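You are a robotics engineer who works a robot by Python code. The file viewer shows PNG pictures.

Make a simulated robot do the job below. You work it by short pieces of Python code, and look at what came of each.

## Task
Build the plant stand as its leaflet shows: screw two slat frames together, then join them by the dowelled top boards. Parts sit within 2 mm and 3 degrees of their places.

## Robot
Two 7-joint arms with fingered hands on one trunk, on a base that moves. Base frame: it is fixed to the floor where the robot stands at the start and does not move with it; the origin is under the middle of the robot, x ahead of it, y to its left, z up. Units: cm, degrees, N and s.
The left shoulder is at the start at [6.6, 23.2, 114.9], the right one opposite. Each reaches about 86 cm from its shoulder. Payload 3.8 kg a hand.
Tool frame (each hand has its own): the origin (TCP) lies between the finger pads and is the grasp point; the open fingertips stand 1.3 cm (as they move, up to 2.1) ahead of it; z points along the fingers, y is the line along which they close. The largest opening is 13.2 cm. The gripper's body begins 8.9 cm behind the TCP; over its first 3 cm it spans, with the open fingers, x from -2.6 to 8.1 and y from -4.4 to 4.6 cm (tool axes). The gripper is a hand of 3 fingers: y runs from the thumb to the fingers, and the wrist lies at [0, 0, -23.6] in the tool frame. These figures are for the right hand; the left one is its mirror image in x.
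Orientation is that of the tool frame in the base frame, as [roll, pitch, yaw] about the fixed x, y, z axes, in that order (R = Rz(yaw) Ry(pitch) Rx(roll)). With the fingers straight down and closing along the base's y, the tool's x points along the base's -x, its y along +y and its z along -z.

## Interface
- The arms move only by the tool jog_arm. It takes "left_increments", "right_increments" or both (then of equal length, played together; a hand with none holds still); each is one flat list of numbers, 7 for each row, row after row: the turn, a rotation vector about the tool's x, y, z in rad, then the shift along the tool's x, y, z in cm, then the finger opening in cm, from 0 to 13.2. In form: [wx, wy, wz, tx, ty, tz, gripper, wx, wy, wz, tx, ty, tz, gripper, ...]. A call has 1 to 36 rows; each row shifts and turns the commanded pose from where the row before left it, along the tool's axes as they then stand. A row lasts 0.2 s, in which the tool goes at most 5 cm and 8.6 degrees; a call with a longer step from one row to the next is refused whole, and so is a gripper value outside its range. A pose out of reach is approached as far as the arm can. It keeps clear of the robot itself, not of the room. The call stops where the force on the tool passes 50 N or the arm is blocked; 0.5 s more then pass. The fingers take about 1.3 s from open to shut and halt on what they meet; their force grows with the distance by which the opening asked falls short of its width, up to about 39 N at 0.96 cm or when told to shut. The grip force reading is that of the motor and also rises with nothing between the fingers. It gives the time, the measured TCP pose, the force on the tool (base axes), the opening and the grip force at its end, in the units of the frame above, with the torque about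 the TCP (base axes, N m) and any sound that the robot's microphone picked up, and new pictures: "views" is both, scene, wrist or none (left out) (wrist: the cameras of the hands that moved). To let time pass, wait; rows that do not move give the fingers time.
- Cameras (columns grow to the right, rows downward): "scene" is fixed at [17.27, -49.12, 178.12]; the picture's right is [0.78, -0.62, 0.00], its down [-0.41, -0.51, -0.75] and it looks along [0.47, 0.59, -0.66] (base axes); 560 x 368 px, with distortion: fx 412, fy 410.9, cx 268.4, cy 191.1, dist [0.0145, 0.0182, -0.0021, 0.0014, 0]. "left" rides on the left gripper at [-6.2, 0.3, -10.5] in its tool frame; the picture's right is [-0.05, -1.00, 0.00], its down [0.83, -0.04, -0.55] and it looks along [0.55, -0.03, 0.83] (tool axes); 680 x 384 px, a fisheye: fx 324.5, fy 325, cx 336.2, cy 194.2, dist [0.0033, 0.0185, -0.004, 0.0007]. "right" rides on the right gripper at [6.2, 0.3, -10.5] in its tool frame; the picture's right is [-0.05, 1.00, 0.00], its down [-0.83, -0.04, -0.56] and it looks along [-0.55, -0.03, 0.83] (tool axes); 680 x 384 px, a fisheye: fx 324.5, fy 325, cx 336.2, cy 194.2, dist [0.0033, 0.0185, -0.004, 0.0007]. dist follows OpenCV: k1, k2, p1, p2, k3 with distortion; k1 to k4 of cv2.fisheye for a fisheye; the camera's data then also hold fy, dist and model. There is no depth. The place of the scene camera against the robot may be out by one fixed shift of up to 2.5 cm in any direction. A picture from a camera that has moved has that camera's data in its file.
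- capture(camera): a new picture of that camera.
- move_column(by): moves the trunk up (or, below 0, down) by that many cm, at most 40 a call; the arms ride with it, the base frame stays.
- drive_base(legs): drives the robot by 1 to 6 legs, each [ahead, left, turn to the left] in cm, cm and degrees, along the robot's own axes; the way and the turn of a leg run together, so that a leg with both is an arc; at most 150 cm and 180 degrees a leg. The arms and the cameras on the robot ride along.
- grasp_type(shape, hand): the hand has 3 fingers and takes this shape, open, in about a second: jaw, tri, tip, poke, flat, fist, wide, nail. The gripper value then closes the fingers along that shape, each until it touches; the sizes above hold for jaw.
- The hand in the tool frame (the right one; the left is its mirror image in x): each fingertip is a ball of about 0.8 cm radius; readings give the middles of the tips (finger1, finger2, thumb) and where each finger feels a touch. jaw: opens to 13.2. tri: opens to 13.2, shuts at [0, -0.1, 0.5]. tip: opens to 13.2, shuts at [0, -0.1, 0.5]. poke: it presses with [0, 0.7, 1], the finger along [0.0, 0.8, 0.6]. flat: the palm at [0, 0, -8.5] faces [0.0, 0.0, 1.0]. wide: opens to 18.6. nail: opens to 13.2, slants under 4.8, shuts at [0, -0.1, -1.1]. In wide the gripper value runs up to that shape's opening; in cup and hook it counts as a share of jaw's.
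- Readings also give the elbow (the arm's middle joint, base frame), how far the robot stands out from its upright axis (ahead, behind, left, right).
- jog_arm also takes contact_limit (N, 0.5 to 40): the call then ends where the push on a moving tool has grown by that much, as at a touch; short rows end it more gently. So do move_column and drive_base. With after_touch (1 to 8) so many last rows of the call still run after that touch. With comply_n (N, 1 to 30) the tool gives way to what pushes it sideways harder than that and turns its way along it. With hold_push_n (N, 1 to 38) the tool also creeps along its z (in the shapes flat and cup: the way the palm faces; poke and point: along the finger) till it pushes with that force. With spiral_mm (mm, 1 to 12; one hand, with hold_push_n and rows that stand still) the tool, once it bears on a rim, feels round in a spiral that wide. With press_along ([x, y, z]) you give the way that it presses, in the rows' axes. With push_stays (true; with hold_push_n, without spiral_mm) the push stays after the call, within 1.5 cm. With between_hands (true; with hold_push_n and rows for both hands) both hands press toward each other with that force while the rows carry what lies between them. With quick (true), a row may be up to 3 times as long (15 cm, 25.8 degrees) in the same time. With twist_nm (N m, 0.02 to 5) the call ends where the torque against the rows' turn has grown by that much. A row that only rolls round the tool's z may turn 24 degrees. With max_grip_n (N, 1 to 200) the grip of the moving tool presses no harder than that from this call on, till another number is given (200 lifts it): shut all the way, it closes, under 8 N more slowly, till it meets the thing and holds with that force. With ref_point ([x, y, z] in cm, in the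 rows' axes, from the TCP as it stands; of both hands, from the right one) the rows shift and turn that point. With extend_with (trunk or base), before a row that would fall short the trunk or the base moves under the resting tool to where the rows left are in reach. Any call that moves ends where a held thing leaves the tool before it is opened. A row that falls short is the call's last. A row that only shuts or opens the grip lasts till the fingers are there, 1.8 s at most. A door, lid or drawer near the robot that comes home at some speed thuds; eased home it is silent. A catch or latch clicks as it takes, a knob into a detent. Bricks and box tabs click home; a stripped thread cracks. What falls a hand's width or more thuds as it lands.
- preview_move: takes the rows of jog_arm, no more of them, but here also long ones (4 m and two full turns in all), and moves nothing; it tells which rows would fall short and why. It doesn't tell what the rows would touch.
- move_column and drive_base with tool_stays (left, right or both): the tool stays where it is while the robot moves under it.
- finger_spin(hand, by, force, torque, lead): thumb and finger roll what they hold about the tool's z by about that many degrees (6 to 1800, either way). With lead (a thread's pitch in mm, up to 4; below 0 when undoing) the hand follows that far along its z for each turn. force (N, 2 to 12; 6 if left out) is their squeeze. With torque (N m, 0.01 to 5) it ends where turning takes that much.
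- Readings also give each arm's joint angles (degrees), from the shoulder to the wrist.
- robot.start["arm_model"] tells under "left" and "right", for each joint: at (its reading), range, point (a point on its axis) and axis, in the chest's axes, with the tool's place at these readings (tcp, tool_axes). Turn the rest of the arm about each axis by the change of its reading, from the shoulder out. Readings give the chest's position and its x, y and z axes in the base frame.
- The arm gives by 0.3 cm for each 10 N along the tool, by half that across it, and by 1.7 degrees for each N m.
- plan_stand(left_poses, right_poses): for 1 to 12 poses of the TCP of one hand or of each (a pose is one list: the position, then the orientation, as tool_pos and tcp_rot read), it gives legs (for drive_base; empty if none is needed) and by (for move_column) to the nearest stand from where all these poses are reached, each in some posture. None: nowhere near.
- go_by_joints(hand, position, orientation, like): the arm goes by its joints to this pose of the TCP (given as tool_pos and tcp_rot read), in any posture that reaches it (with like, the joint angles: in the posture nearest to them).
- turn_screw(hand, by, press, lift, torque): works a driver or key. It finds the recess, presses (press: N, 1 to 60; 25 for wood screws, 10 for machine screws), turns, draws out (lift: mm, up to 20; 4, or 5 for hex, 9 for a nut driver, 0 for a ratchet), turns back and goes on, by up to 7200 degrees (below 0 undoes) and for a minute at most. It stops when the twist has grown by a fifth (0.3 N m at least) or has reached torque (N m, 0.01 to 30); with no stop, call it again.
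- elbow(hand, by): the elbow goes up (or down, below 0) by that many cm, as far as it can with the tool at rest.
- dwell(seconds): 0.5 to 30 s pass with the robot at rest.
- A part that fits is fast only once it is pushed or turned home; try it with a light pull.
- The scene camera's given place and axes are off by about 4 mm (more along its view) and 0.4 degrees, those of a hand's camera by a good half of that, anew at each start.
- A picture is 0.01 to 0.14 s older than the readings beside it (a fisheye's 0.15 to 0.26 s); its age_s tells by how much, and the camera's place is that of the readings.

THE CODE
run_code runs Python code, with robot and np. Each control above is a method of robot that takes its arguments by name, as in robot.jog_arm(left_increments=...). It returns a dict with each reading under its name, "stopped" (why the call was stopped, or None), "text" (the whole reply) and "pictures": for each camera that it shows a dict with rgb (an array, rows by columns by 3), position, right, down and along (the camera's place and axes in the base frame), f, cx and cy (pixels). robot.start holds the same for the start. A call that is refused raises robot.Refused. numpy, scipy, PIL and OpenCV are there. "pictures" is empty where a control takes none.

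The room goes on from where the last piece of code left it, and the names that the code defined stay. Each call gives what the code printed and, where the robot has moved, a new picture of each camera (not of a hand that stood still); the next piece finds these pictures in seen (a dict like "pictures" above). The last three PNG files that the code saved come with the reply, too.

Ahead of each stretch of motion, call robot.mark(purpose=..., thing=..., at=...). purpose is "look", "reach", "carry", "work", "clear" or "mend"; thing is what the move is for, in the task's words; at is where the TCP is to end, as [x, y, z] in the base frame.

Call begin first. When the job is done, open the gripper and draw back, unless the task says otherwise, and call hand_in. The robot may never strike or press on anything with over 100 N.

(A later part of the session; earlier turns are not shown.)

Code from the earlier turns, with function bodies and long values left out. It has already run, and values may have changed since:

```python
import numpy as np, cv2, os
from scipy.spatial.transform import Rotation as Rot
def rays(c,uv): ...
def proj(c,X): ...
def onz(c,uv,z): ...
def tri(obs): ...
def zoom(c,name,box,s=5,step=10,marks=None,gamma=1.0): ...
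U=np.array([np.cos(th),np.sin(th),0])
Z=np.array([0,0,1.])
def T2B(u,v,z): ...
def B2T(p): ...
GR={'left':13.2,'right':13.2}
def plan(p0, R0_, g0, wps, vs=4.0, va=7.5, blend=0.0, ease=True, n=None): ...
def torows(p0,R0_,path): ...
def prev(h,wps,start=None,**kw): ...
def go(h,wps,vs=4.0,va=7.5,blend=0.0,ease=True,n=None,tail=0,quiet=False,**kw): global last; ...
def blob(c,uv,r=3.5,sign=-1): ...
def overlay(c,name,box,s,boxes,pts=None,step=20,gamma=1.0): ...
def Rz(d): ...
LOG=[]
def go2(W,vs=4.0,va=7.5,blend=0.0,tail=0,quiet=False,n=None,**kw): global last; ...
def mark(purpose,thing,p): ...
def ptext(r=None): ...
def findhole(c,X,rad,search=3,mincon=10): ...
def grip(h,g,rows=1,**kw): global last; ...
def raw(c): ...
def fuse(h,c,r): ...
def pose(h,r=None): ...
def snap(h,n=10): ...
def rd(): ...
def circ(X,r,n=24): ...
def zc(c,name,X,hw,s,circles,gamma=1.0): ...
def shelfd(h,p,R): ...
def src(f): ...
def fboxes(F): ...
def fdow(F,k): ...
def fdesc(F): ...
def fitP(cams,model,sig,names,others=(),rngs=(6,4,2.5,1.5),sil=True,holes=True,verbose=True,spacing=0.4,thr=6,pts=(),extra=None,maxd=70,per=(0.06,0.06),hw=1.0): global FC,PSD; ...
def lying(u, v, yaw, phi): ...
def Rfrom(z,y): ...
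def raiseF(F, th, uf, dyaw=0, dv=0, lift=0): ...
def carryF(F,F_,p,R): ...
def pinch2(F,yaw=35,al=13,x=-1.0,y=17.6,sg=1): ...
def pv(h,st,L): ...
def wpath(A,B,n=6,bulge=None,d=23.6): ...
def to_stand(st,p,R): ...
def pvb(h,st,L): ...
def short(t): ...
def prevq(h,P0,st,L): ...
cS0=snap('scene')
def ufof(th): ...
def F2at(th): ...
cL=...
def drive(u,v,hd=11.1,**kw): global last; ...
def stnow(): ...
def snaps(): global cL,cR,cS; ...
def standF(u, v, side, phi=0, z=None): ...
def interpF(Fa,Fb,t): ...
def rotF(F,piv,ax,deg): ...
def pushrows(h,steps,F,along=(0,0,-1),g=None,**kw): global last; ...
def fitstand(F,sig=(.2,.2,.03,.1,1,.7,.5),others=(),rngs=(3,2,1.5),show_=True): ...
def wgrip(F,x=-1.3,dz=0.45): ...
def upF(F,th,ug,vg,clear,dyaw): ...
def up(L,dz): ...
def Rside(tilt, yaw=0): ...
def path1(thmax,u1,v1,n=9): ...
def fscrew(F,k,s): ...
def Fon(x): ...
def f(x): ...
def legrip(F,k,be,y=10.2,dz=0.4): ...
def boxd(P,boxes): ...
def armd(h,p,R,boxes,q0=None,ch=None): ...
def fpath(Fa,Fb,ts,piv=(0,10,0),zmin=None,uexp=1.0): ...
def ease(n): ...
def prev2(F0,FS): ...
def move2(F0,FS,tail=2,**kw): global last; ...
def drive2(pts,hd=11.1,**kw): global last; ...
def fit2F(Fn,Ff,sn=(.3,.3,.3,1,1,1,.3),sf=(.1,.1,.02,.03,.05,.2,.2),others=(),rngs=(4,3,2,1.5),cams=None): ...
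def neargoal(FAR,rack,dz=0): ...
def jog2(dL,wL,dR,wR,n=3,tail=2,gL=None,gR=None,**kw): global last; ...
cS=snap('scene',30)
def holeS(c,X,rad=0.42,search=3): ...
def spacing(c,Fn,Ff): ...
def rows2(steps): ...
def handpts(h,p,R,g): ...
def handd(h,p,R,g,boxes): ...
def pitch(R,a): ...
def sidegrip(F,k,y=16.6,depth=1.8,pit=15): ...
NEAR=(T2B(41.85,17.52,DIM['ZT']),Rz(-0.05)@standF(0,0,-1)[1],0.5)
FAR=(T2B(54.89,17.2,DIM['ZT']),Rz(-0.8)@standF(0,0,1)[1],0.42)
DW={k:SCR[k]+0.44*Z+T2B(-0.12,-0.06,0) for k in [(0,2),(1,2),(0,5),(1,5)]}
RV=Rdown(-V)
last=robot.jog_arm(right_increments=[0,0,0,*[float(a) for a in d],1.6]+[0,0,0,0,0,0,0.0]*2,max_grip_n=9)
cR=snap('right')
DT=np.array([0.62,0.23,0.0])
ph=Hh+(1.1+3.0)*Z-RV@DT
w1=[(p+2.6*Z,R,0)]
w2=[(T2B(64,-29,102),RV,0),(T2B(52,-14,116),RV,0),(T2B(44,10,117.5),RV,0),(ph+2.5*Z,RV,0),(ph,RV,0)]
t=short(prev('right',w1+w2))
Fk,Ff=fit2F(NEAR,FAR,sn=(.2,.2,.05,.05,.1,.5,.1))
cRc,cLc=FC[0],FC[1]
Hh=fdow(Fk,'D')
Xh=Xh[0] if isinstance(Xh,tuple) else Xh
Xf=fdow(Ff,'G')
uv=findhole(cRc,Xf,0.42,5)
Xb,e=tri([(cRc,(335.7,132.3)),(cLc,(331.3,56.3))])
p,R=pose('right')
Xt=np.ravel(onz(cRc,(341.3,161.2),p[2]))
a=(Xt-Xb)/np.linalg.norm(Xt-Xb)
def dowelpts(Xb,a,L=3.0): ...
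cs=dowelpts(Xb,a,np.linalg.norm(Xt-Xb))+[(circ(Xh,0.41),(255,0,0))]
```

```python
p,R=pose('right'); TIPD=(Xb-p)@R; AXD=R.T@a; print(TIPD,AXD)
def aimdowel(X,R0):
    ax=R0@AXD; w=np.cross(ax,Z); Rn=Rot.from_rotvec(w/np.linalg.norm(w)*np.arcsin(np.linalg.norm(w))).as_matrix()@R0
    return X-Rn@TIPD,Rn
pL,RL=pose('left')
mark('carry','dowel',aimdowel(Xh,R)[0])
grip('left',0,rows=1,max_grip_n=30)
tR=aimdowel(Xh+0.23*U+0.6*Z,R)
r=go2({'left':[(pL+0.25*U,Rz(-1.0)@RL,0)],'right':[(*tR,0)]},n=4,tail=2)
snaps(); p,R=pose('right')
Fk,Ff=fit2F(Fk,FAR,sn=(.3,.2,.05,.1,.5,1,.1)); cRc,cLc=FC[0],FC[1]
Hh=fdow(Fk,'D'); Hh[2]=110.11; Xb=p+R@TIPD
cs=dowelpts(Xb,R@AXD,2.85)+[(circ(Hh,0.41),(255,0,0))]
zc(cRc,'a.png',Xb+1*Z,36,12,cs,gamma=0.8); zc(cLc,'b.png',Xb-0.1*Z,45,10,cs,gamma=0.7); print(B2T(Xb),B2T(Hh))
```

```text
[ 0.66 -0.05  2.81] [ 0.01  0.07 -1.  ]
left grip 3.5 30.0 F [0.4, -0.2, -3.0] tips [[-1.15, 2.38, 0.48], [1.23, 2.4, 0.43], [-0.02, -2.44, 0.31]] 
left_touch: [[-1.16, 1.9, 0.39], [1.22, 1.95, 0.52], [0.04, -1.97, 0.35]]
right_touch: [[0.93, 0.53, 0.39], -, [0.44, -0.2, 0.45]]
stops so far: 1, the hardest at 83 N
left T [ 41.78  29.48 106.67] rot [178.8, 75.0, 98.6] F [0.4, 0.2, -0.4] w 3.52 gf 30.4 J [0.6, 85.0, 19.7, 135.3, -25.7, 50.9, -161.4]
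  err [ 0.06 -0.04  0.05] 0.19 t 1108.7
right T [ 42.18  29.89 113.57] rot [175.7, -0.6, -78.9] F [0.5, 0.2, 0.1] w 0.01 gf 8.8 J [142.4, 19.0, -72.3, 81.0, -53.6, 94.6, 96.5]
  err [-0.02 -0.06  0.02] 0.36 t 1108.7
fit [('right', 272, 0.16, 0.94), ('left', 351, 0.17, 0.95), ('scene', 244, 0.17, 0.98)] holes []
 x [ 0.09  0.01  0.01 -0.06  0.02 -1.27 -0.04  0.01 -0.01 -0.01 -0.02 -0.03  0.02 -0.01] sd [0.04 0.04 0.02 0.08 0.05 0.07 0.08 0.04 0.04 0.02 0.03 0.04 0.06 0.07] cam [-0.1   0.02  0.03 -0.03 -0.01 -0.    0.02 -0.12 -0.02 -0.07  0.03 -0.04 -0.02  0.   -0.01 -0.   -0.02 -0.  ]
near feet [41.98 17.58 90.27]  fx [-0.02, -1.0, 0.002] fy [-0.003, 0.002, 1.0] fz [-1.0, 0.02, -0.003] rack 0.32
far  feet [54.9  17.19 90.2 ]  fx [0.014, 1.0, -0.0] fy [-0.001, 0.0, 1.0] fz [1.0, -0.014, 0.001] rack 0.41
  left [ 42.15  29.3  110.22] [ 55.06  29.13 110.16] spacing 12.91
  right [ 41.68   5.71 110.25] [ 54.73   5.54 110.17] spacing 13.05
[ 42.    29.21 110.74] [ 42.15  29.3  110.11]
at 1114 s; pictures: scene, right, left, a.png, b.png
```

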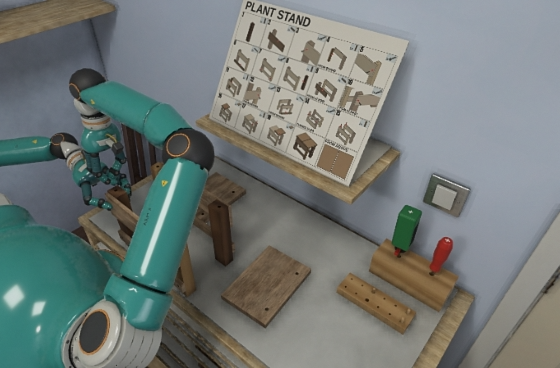

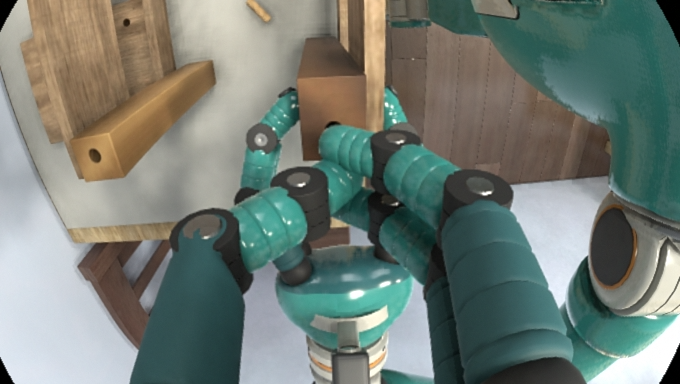

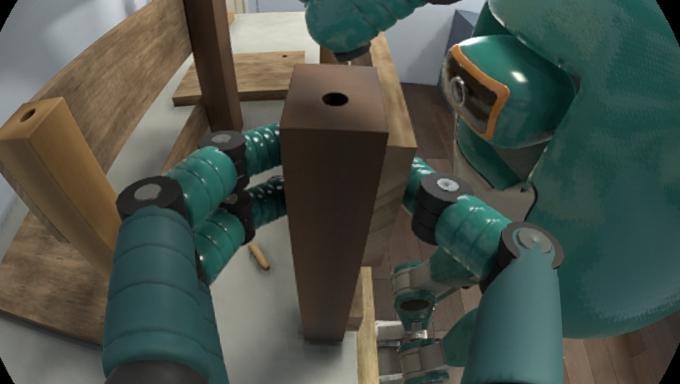

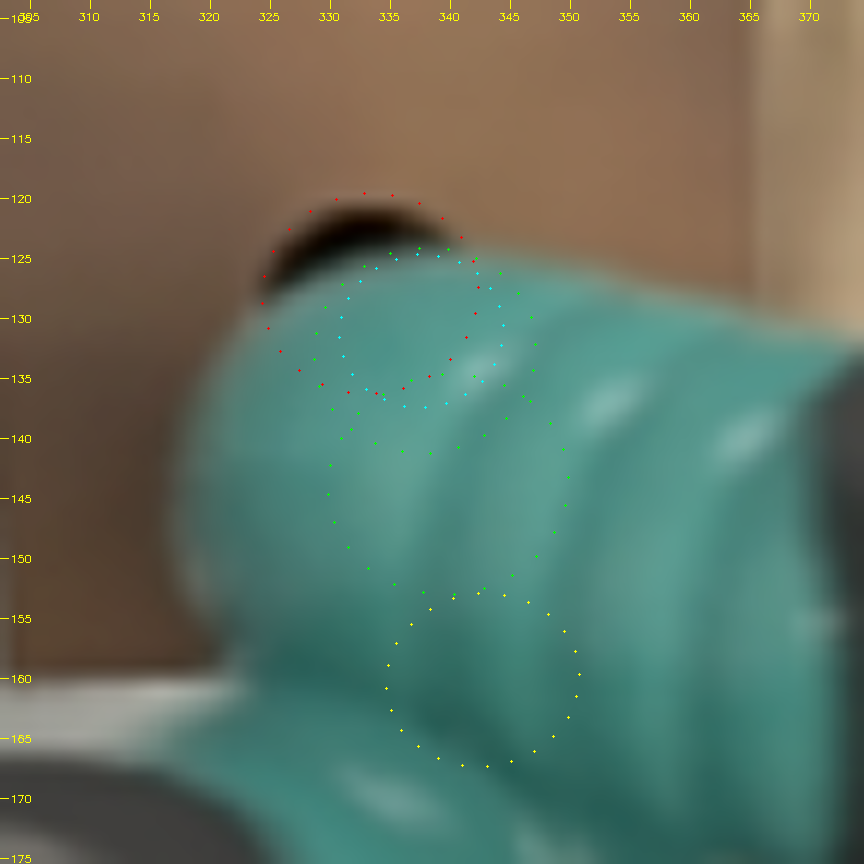

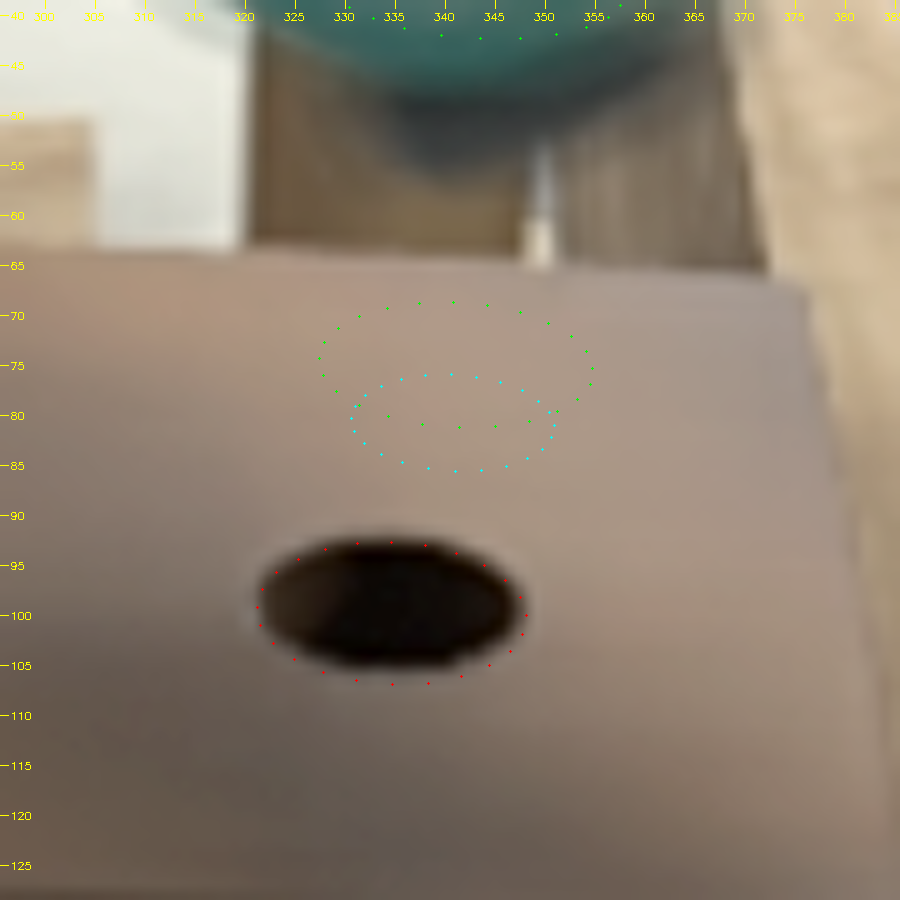

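```python
snaps(); print(robot.capture(camera='scene')['time_s'] if 'time_s' in robot.capture(camera='scene') else '')
zoom(cL,'a.png',(230,225,300,290),12,10); zoom(cR,'b.png',(225,0,295,45),12,10); zoom(cS,'c.png',(90,150,250,300),6,10)
```

```text
at 1122 s; pictures: a.png, b.png, c.png
```

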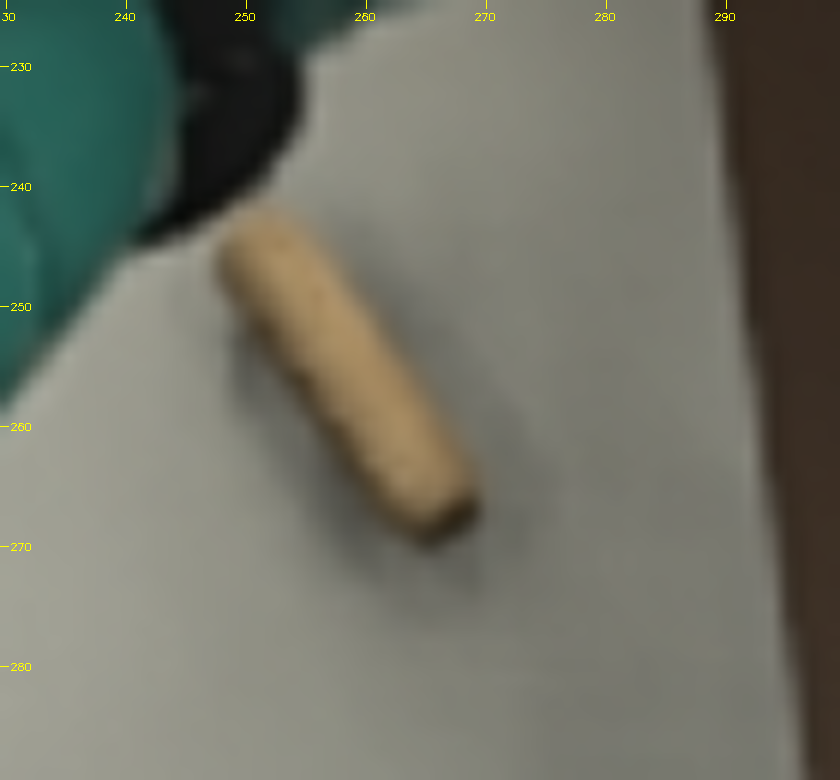

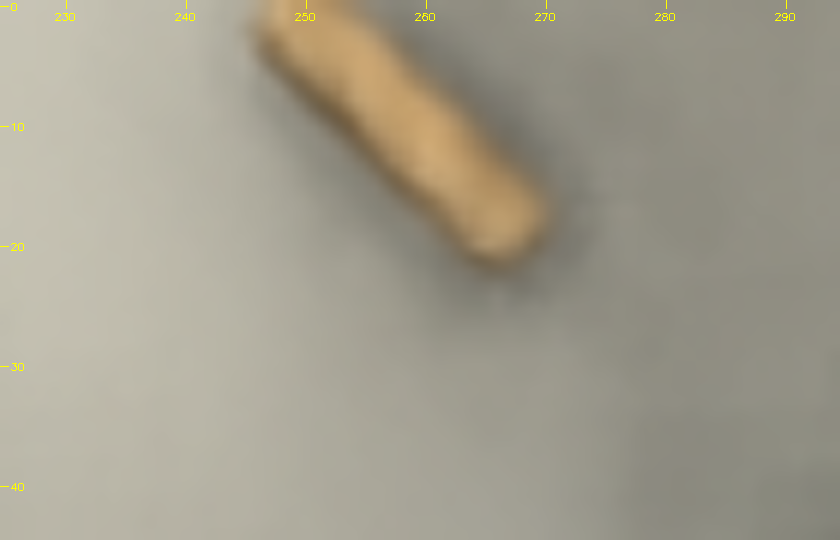

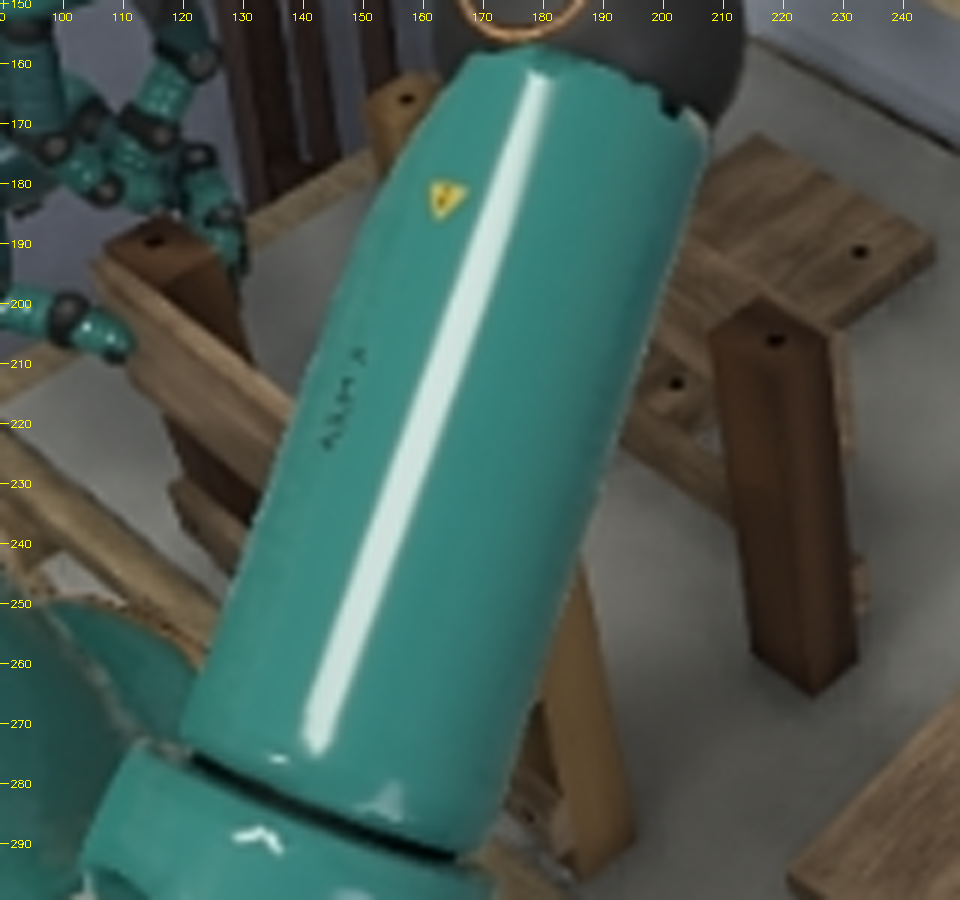

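```python
E1=np.ravel(onz(cL,(250.7,244.3),90.61)); E2=np.ravel(onz(cL,(266.5,267.3),90.61)); print(B2T(E1),B2T(E2),np.linalg.norm(E1-E2))
print(B2T(np.ravel(onz(cR,(267.5,19.3),90.61))))
for k in range(len(LOG)):
    c=LOG[k]; t=c['tips']
    if t[0][2]<-0.3: print(k,c['kind'],t.tolist(),B2T(c['tool'][0]))
```

```text
[48.98 22.42 90.61] [47.25 24.7  90.61] 2.8618019799252905
[47.12 24.54 90.61]
93 left [[-1.24, 2.82, -1.09], [1.24, 2.81, -1.15], [0.06, -3.33, -0.77]] [44.32 15.24 93.08]
94 left [[-1.24, 2.82, -1.09], [1.16, 3.03, -1.06], [0.02, -2.94, -1.16]] [44.25 15.26 89.82]
95 left [[-1.19, 2.14, -1.07], [1.15, 2.23, -1.03], [-0.04, -2.53, -1.22]] [44.18 15.3  89.73]
96 left [[-1.23, 1.96, -1.03], [1.21, 2.05, -1.08], [0.0, -2.39, -1.17]] [44.17 15.29 89.69]
97 left [[-1.23, 1.96, -1.03], [1.16, 2.0, -1.05], [0.0, -2.39, -1.17]] [44.09 15.43 91.86]
99 left [[-1.16, 1.4, -1.19], [1.27, 1.31, -1.16], [-0.01, -1.6, -1.23]] [ 45.1  -26.88  95.25]
101 left [[-1.16, 1.4, -1.19], [1.27, 1.31, -1.16], [-0.01, -1.6, -1.23]] [ 45.1  -26.88  95.25]
256 left [[-1.26, 2.5, -1.25], [1.18, 2.55, -1.2], [-0.01, -2.8, -1.18]] [58.97 13.2  91.26]
257 left [[-1.23, 2.04, -1.2], [1.13, 2.03, -1.14], [-0.12, -2.32, -1.36]] [53.56 17.22 92.97]
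259 left [[-1.13, 2.93, -1.09], [1.27, 2.89, -1.14], [-0.01, -3.0, -1.15]] [53.31 17.1  92.64]
260 left [[-1.21, 2.19, -1.11], [1.17, 2.21, -1.12], [0.04, -2.22, -1.23]] [53.6  17.04 92.58]
261 left [[-1.13, 3.03, -1.02], [1.2, 3.0, -1.13], [-0.02, -2.99, -1.22]] [53.35 17.05 92.56]
at 1122 s; pictures: none, as the robot has not moved
```

```python
zoom(LOG[99],'a.png',(220,100,470,260),5,20,gamma=0.8); zoom(LOG[96],'b.png',(200,100,480,260),5,20,gamma=0.8)
zoom(cL,'c.png',(290,0,440,70),8,10,gamma=0.7)
print(last['right_fingertips'])
```

```text
[[1.23, 0.16, 0.25], [-1.17, 0.16, 0.31], [0.05, 0.09, -0.04]]
at 1122 s; pictures: a.png, b.png, c.png
```

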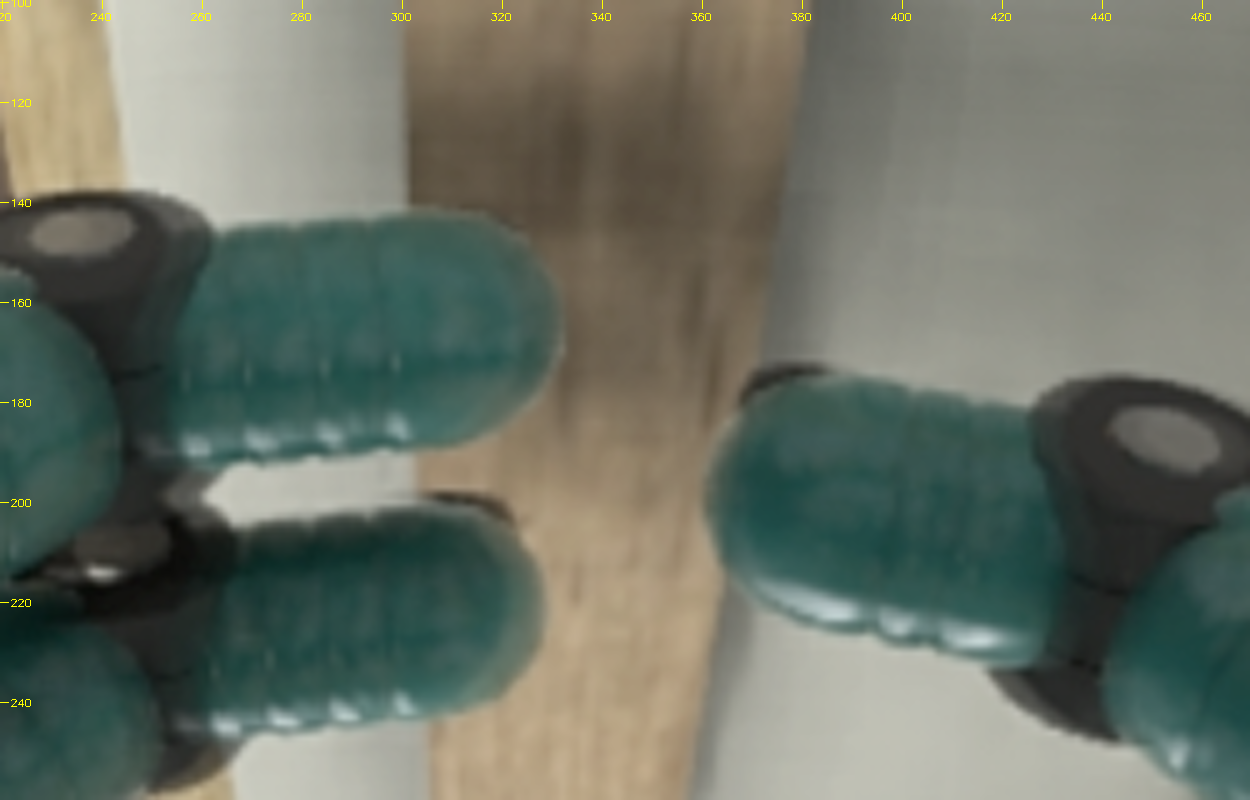

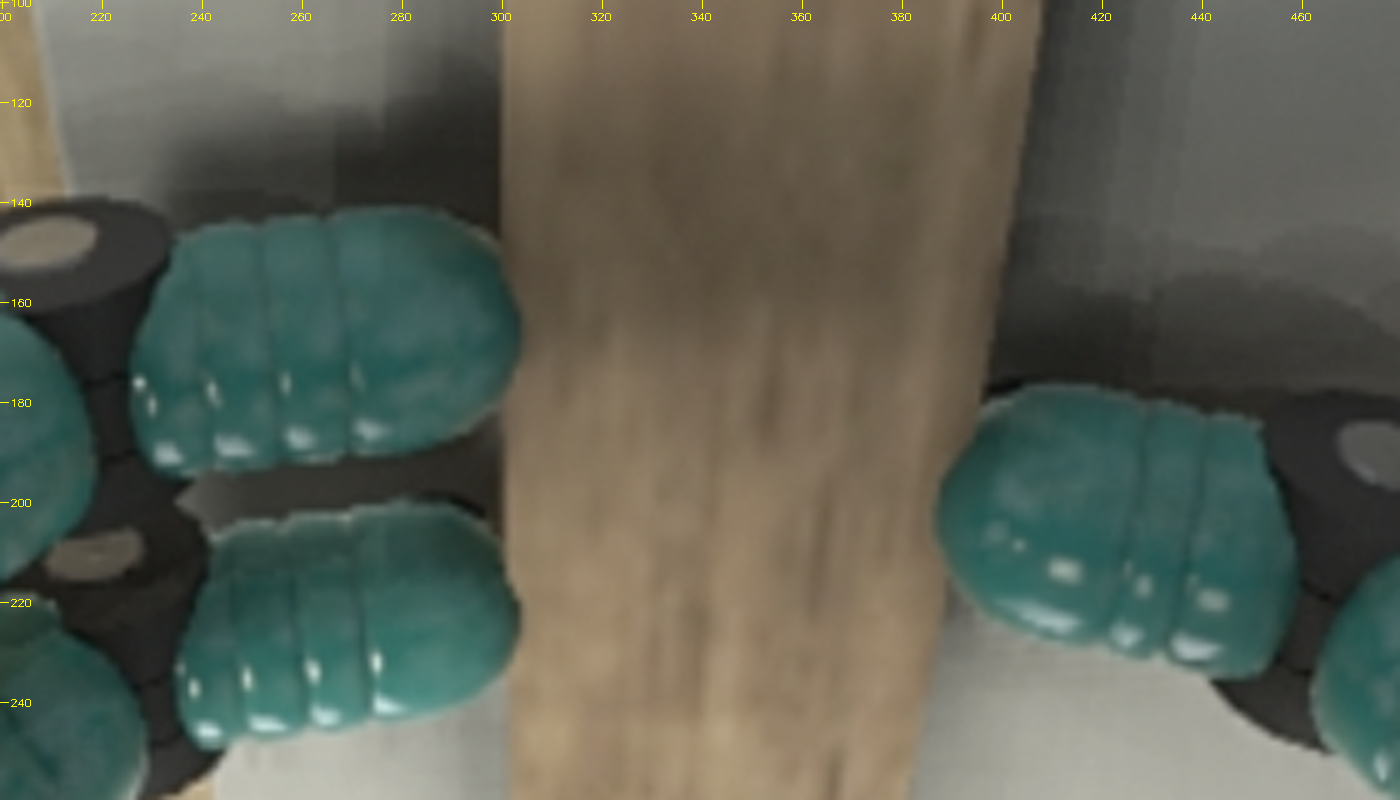

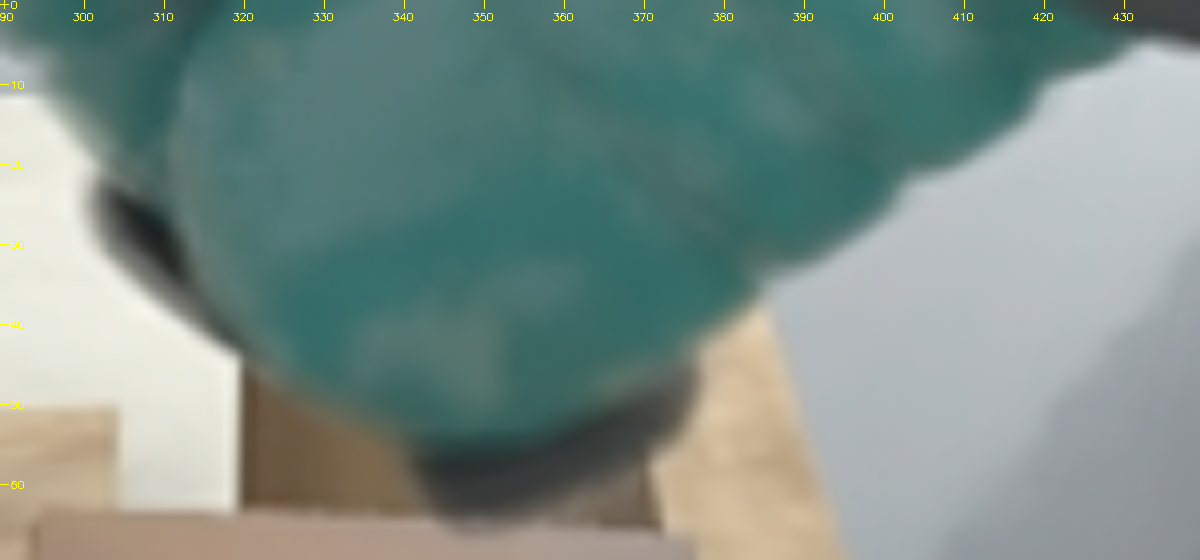

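```python
FALLEN=(E1,E2)
print([B2T(np.ravel(onz(cS0,uv,97.0))) for uv in [(372.5,253.5),(441,294)]])
RW=Rz(-40)@RV
D1=DW[(1,2)]+T2B(0.1,-0.08,0); PIN=np.array([0.54,0.08,0.42])
pt=D1-0.45*Z-RW@PIN
p,R=pose('right'); pL,RL=pose('left')
w=[(p+3.5*Z,RV,2.0),(T2B(44,10,117.5),RV,2.0),(T2B(53,-14,115),Rz(-15)@RV,2.0),(T2B(65,-29.5,102),RW,1.8),(pt+3.5*Z,RW,1.7),(pt+1.8*Z,RW,1.7)]
t=short(prev('right',w+[(pt,RW,1.7)])); print(t,[round(shelfd('right',*q[:2]),1) for q in w]); P,rr=handpts('right',pt,RW,1.7); print((B2T(P)[:,0]+rr).max())
if t=='ok':
    mark('reach','dowel',pt)
    r=go2({'right':w,'left':[(pL-0.1*U,Rz(0.45)@RL,0)]},vs=4,blend=1.0,tail=2)
    cR=snap('right'); print(last['right_fingertips'])
    zc(cR,'a.png',D1,45,10,[(circ(D1,0.29),(255,255,0)),(circ(D1-1.37*Z,0.4),(0,255,255))],gamma=0.7)
```

```text
[array([ 76.61, -25.78,  97.  ]), array([ 76.1 , -43.71,  97.  ])]
ok [21.3, 18.5, 9.2, 3.7, 4.1, 4.2]
75.75163330183462
right T [ 70.54 -30.02  95.5 ] rot [-179.7, -0.1, -118.7] F [-0.5, 0.5, -0.2] w 1.74 gf 0.1 J [99.4, 75.8, -79.3, 65.1, -79.7, 88.2, 51.3]
  err [0.08 0.03 0.1 ] 0.33 t 1129.3
left T [ 41.75  29.47 106.67] rot [179.0, 74.9, 99.1] F [-0.8, -0.3, 0.0] w 3.48 gf 30.0 J [4.9, 78.5, 19.1, 135.8, -33.1, 54.2, -153.2]
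  err [ 0.03 -0.04 -0.05] 0.14 t 1129.3
[[1.22, 1.7, 0.5], [-1.19, 1.67, 0.45], [0.02, -1.83, 0.38]]
at 1130 s; pictures: scene, right, a.png
```

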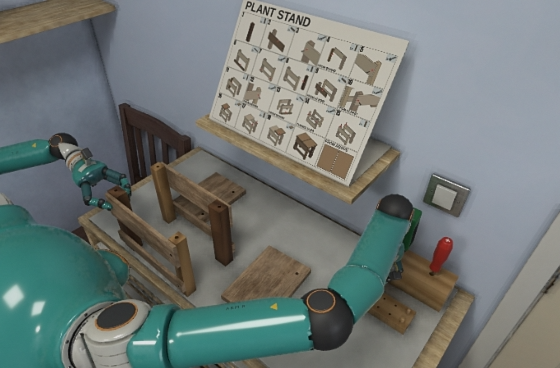

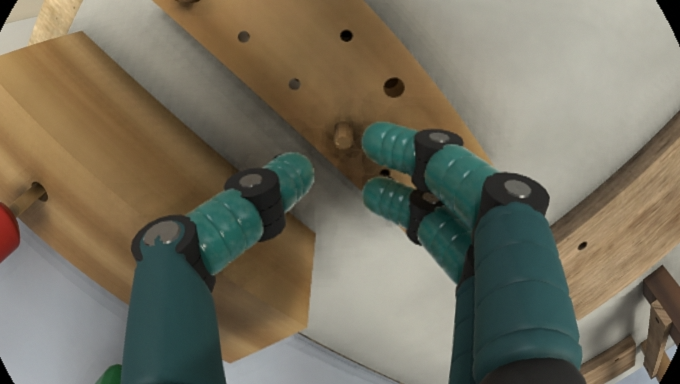

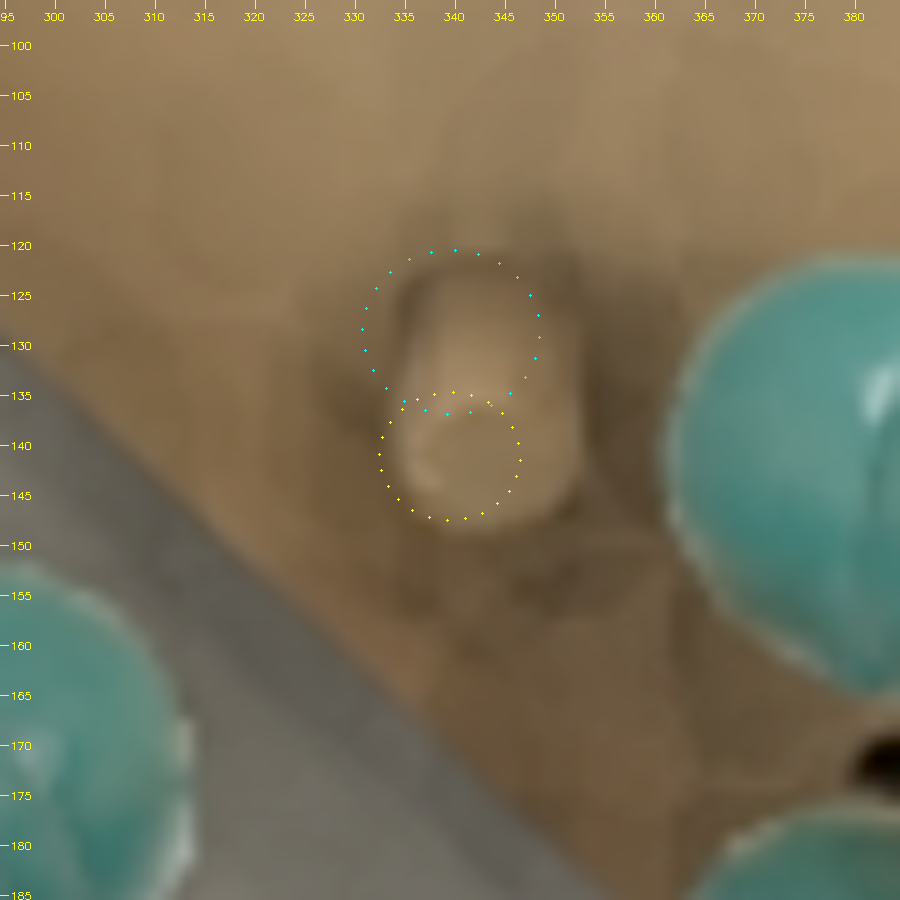

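```python
D1=np.ravel(onz(cR,(343.0,142.2),93.57)); print(B2T(D1))
pt=D1-0.45*Z-RW@PIN
r=go('right',[(pt,RW,1.7)],vs=0.8,tail=2,contact_limit=2.5)
snaps(); p,R=pose('right'); print('dowel top in tool',(D1-p)@R,last['right_fingertips'])
zc(cR,'a.png',D1,45,10,[(circ(D1,0.29),(255,255,0)),(circ(D1-1.37*Z,0.4),(0,255,255))],gamma=0.6)
Fk,Ff=fit2F(Fk,FAR,sn=(.3,.2,.05,.1,.5,1,.1)); zoom(cL,'b.png',(300,75,370,120),12,5)
```

```text
[ 69.9  -30.37  93.57]
right T [ 70.47 -30.02  93.69] rot [179.8, -0.2, -118.8] F [-0.4, 0.0, 0.9] w 1.74 gf 0.0 J [97.5, 75.3, -79.4, 65.2, -79.5, 86.5, 51.3]
  err [0.11 0.   0.09] 0.3 t 1134.3
dowel top in tool [0.61 0.16 0.06] [[1.22, 1.7, 0.5], [-1.19, 1.67, 0.45], [0.02, -1.83, 0.38]]
fit [('right', 132, 0.15, 0.92), ('left', 385, 0.17, 0.96), ('scene', 739, 0.14, 0.97)] holes []
 x [-0.02 -0.04 -0.01  0.03  0.09  0.2  -0.01 -0.01 -0.04 -0.01 -0.02  0.   -0.01 -0.14] sd [0.04 0.04 0.02 0.07 0.05 0.05 0.08 0.04 0.04 0.02 0.03 0.04 0.05 0.11] cam [-0.03  0.02  0.06  0.02 -0.06  0.02 -0.02 -0.14 -0.07 -0.06  0.05 -0.02 -0.03  0.   -0.   -0.   -0.02 -0.01]
near feet [41.96 17.54 90.26]  fx [-0.016, -1.0, 0.001] fy [-0.002, 0.001, 1.0] fz [-1.0, 0.016, -0.002] rack 0.31
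far  feet [54.88 17.16 90.2 ]  fx [0.014, 1.0, -0.0] fy [0.0, 0.0, 1.0] fz [1.0, -0.014, -0.0] rack 0.28
  left [ 42.12  29.25 110.22] [ 55.05  29.06 110.16] spacing 12.93
  right [ 41.74   5.66 110.24] [ 54.72   5.47 110.17] spacing 12.99
at 1140 s; pictures: scene, right, a.png, b.png
```

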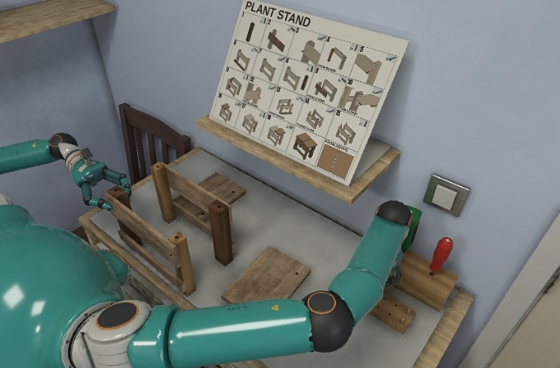

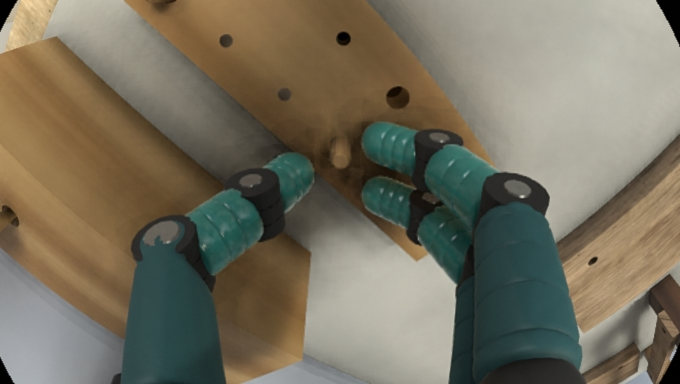

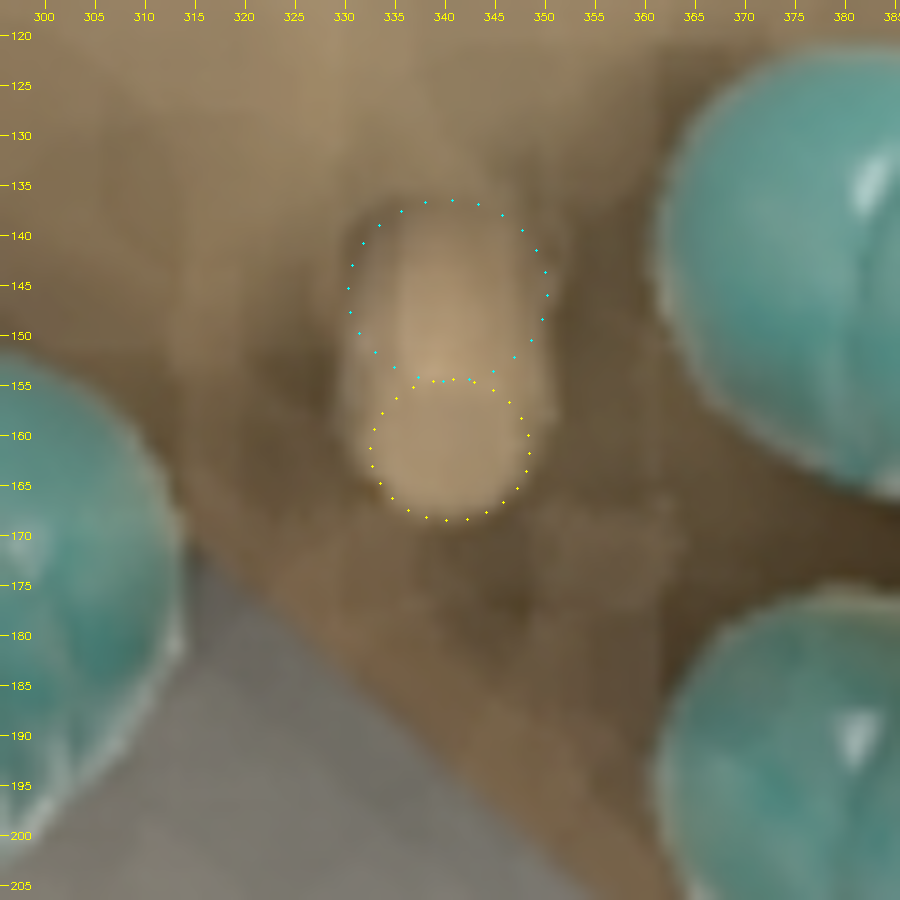

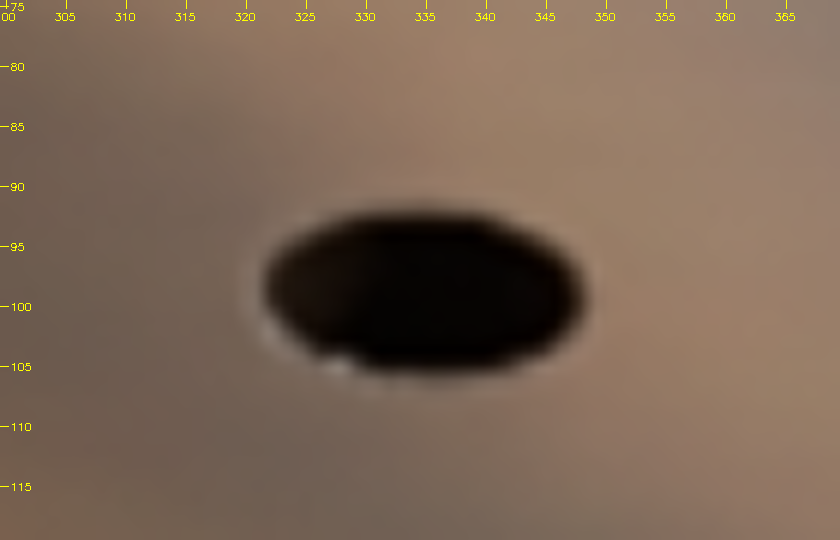

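```python
HN=T2B(42.12,29.27,110.11)
def pinchcarry(adj,Hole,Rg,Rh,via,N=4.5,hov=0.8):
    global last,cL,cR,PD
    p,R=pose('right'); p1=p+R@np.array(adj)
    ph=Hole+hov*Z-Rh@np.array([0.54,0.08,2.85])
    path=[(p1+d*Z,R,0.0) for d in (0.5,1.3,2.3)]
    path+=plan(path[-1][0],R,0.0,via+[(ph+2.5*Z,Rh,0),(ph,Rh,0)],4.4,7.5,1.0); path+=[path[-1]]*2
    rows=torows(p1,R,path); assert len(path)<=36
    t=robot.preview_move(right_increments=rows)['text']; assert t.startswith('every'),t
    mark('carry','dowel',ph-2*Z)
    last=robot.jog_arm(right_increments=[0,0,0,*map(float,adj),GR['right']]+[0,0,0,0,0,0,0.0],max_grip_n=N); GR['right']=0.0
    tc=last.get('right_touch'); print(last['time_s'],'closed',last['right_grasp_force'],last['right_fingertips'],tc,last['right_force'])
    if not tc or sum(isinstance(a,list) for a in tc)<2: print('no two touches'); return False
    last=robot.jog_arm(right_increments=rows)
    print(last['time_s'],last['stopped'],last['right_grasp_force'],last['right_fingertips'],last.get('right_touch'))
    cR=snap('right',2); cL=snap('left',2); PD=cR['tool']; PD=fuse('right',raw(cR)|{'position':raw(cR)['position0']},last)
    return True
print(repr(last.get('left_touch')))
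via=[(T2B(65,-29,102),RW,0),(T2B(52,-14,116),Rz(-15)@RV,0),(T2B(44,10,117),RV,0)]
ok=pinchcarry([0.07,0.08,0.08],HN,RW,RV,via)
if ok:
    p,R=PD; Xb=p+R@np.array([0.54,0.08,2.85])
    cs=dowelpts(Xb,Z,2.85)+[(circ(HN,0.41),(255,0,0))]
    zc(cR,'a.png',Xb+1*Z,36,12,cs,gamma=0.8); zc(cL,'b.png',Xb-0.1*Z,45,10,cs,gamma=0.7); print(B2T(Xb))
```

```text
[[-1.17, 1.79, 0.46], [1.12, 1.93, 0.51], [-0.07, -1.95, 0.38]]
1142.9 closed 4.9 [[1.22, 0.85, 0.59], [-1.11, 0.76, 0.53], [0.0, -0.92, 0.46]] [[0.88, 0.59, 1.11], None, [0.31, -0.29, 0.47]] [-0.4, 0.4, 2.1]
1148.2 None 3.1 [[1.22, 0.85, 0.59], [-1.22, 0.58, 0.47], [0.0, -0.9, 0.36]] [[0.68, 0.41, 0.47], None, [0.3, -0.23, 0.34]]
[ 42.11  29.31 110.87]
at 1149 s; pictures: scene, right, a.png, b.png
```

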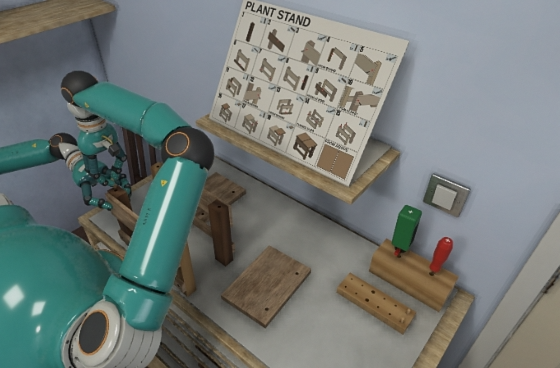

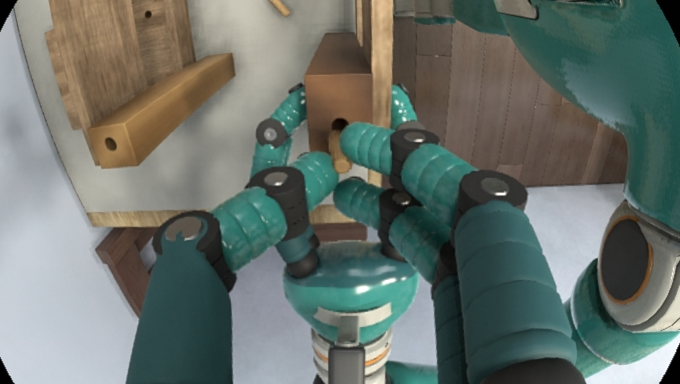

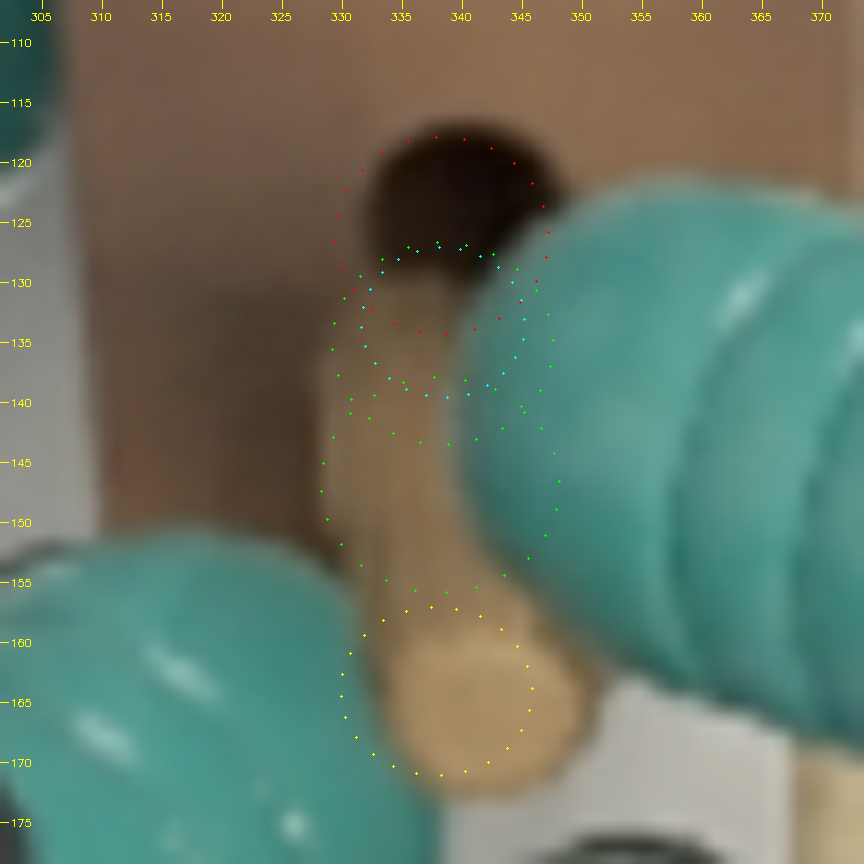

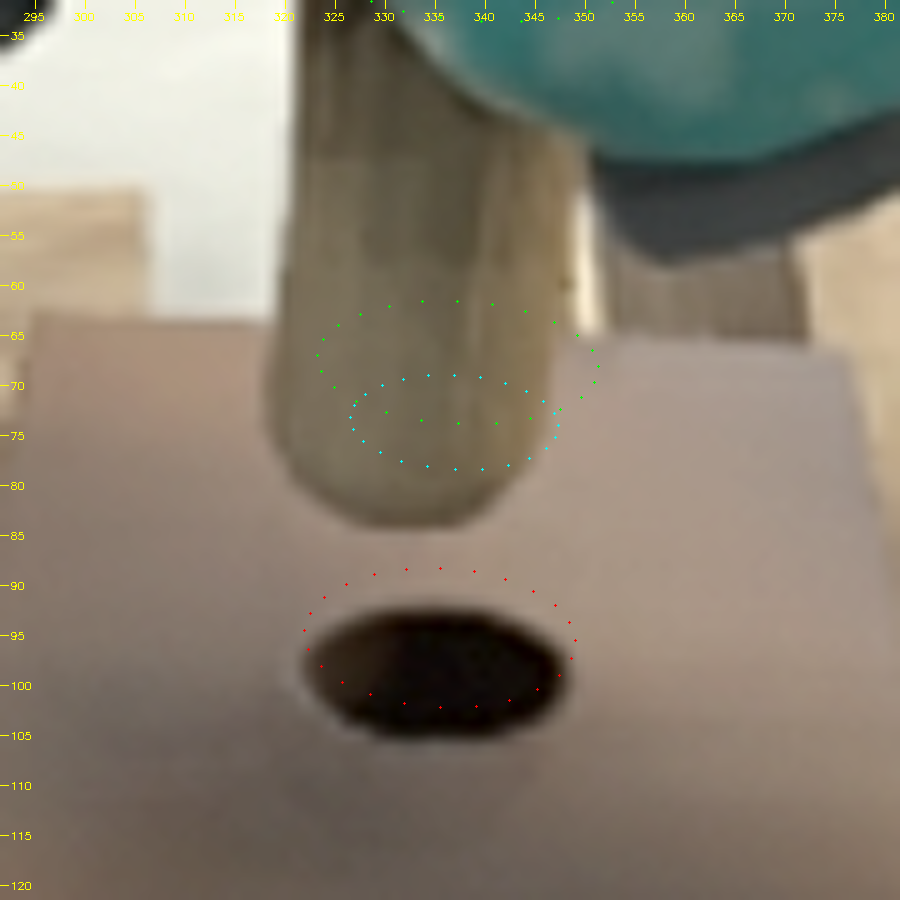

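```python
def dowelgo(hR,hL,bR,bL,tR,depth=0.55):
    global last,cL,cR,TIPD,AXD
    p,R=PD
    Xh,e1=tri([(cR,hR),(cL,hL)]); Xb,e2=tri([(cR,bR),(cL,bL)])
    d=rays(cR,tR)[0]; o=cR['position']-Xb; b=o@d; Xt=cR['position']+d*(-b-np.sqrt(b*b-o@o+2.87**2)); a=(Xt-Xb)/2.87
    print('hole',B2T(Xh),e1,'tip',B2T(Xb),e2,'axis',B2T(a))
    TIPD=(Xb-p)@R; AXD=R.T@(a*0.8+0.2*Z); AXD/=np.linalg.norm(AXD)
    p1,R1=aimdowel(Xh,R); h0=(Xb-Xh)[2]
    path=[(p1+h*Z,R1,0.0) for h in (max(h0-0.1,0.4),0.35,0.15,-0.05,-0.3,-depth,-depth,-depth)]
    last=robot.jog_arm(right_increments=torows(p,R,path))
    print(last['time_s'],last['stopped'],last['right_force'],last.get('right_mean force'),last['right_grasp_force'],last['right_fingertips'],last.get('right_touch'))
    cR=snap('right',2); cL=snap('left',2)
    zc(cR,'a.png',Xh+1*Z,36,12,[(circ(Xh,0.41),(255,0,0))],gamma=0.8); zc(cL,'b.png',Xh+0.8*Z,55,9,[(circ(Xh,0.41),(255,0,0))],gamma=0.7)
    return Xh
Xh=dowelgo((340.2,124.4),(335.0,98.8),(337.0,135.0),(332.4,79.6),(341.8,165.8))
```

```text
hole [ 42.08  29.24 109.96] [0.05, 0.05] tip [ 42.21  29.44 110.74] [0.03, 0.03] axis [-0.08  0.    1.  ]
1152.8 None [1.5, -1.5, 1.1] [1.57, -0.41, 1.67] 4.9 [[1.17, 0.68, 0.48], [-1.22, 0.37, 0.4], [-0.03, -0.79, 0.35]] [[0.67, 0.39, 0.49], None, [0.14, -0.05, 0.33]]
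at 1153 s; pictures: scene, right, a.png, b.png
```

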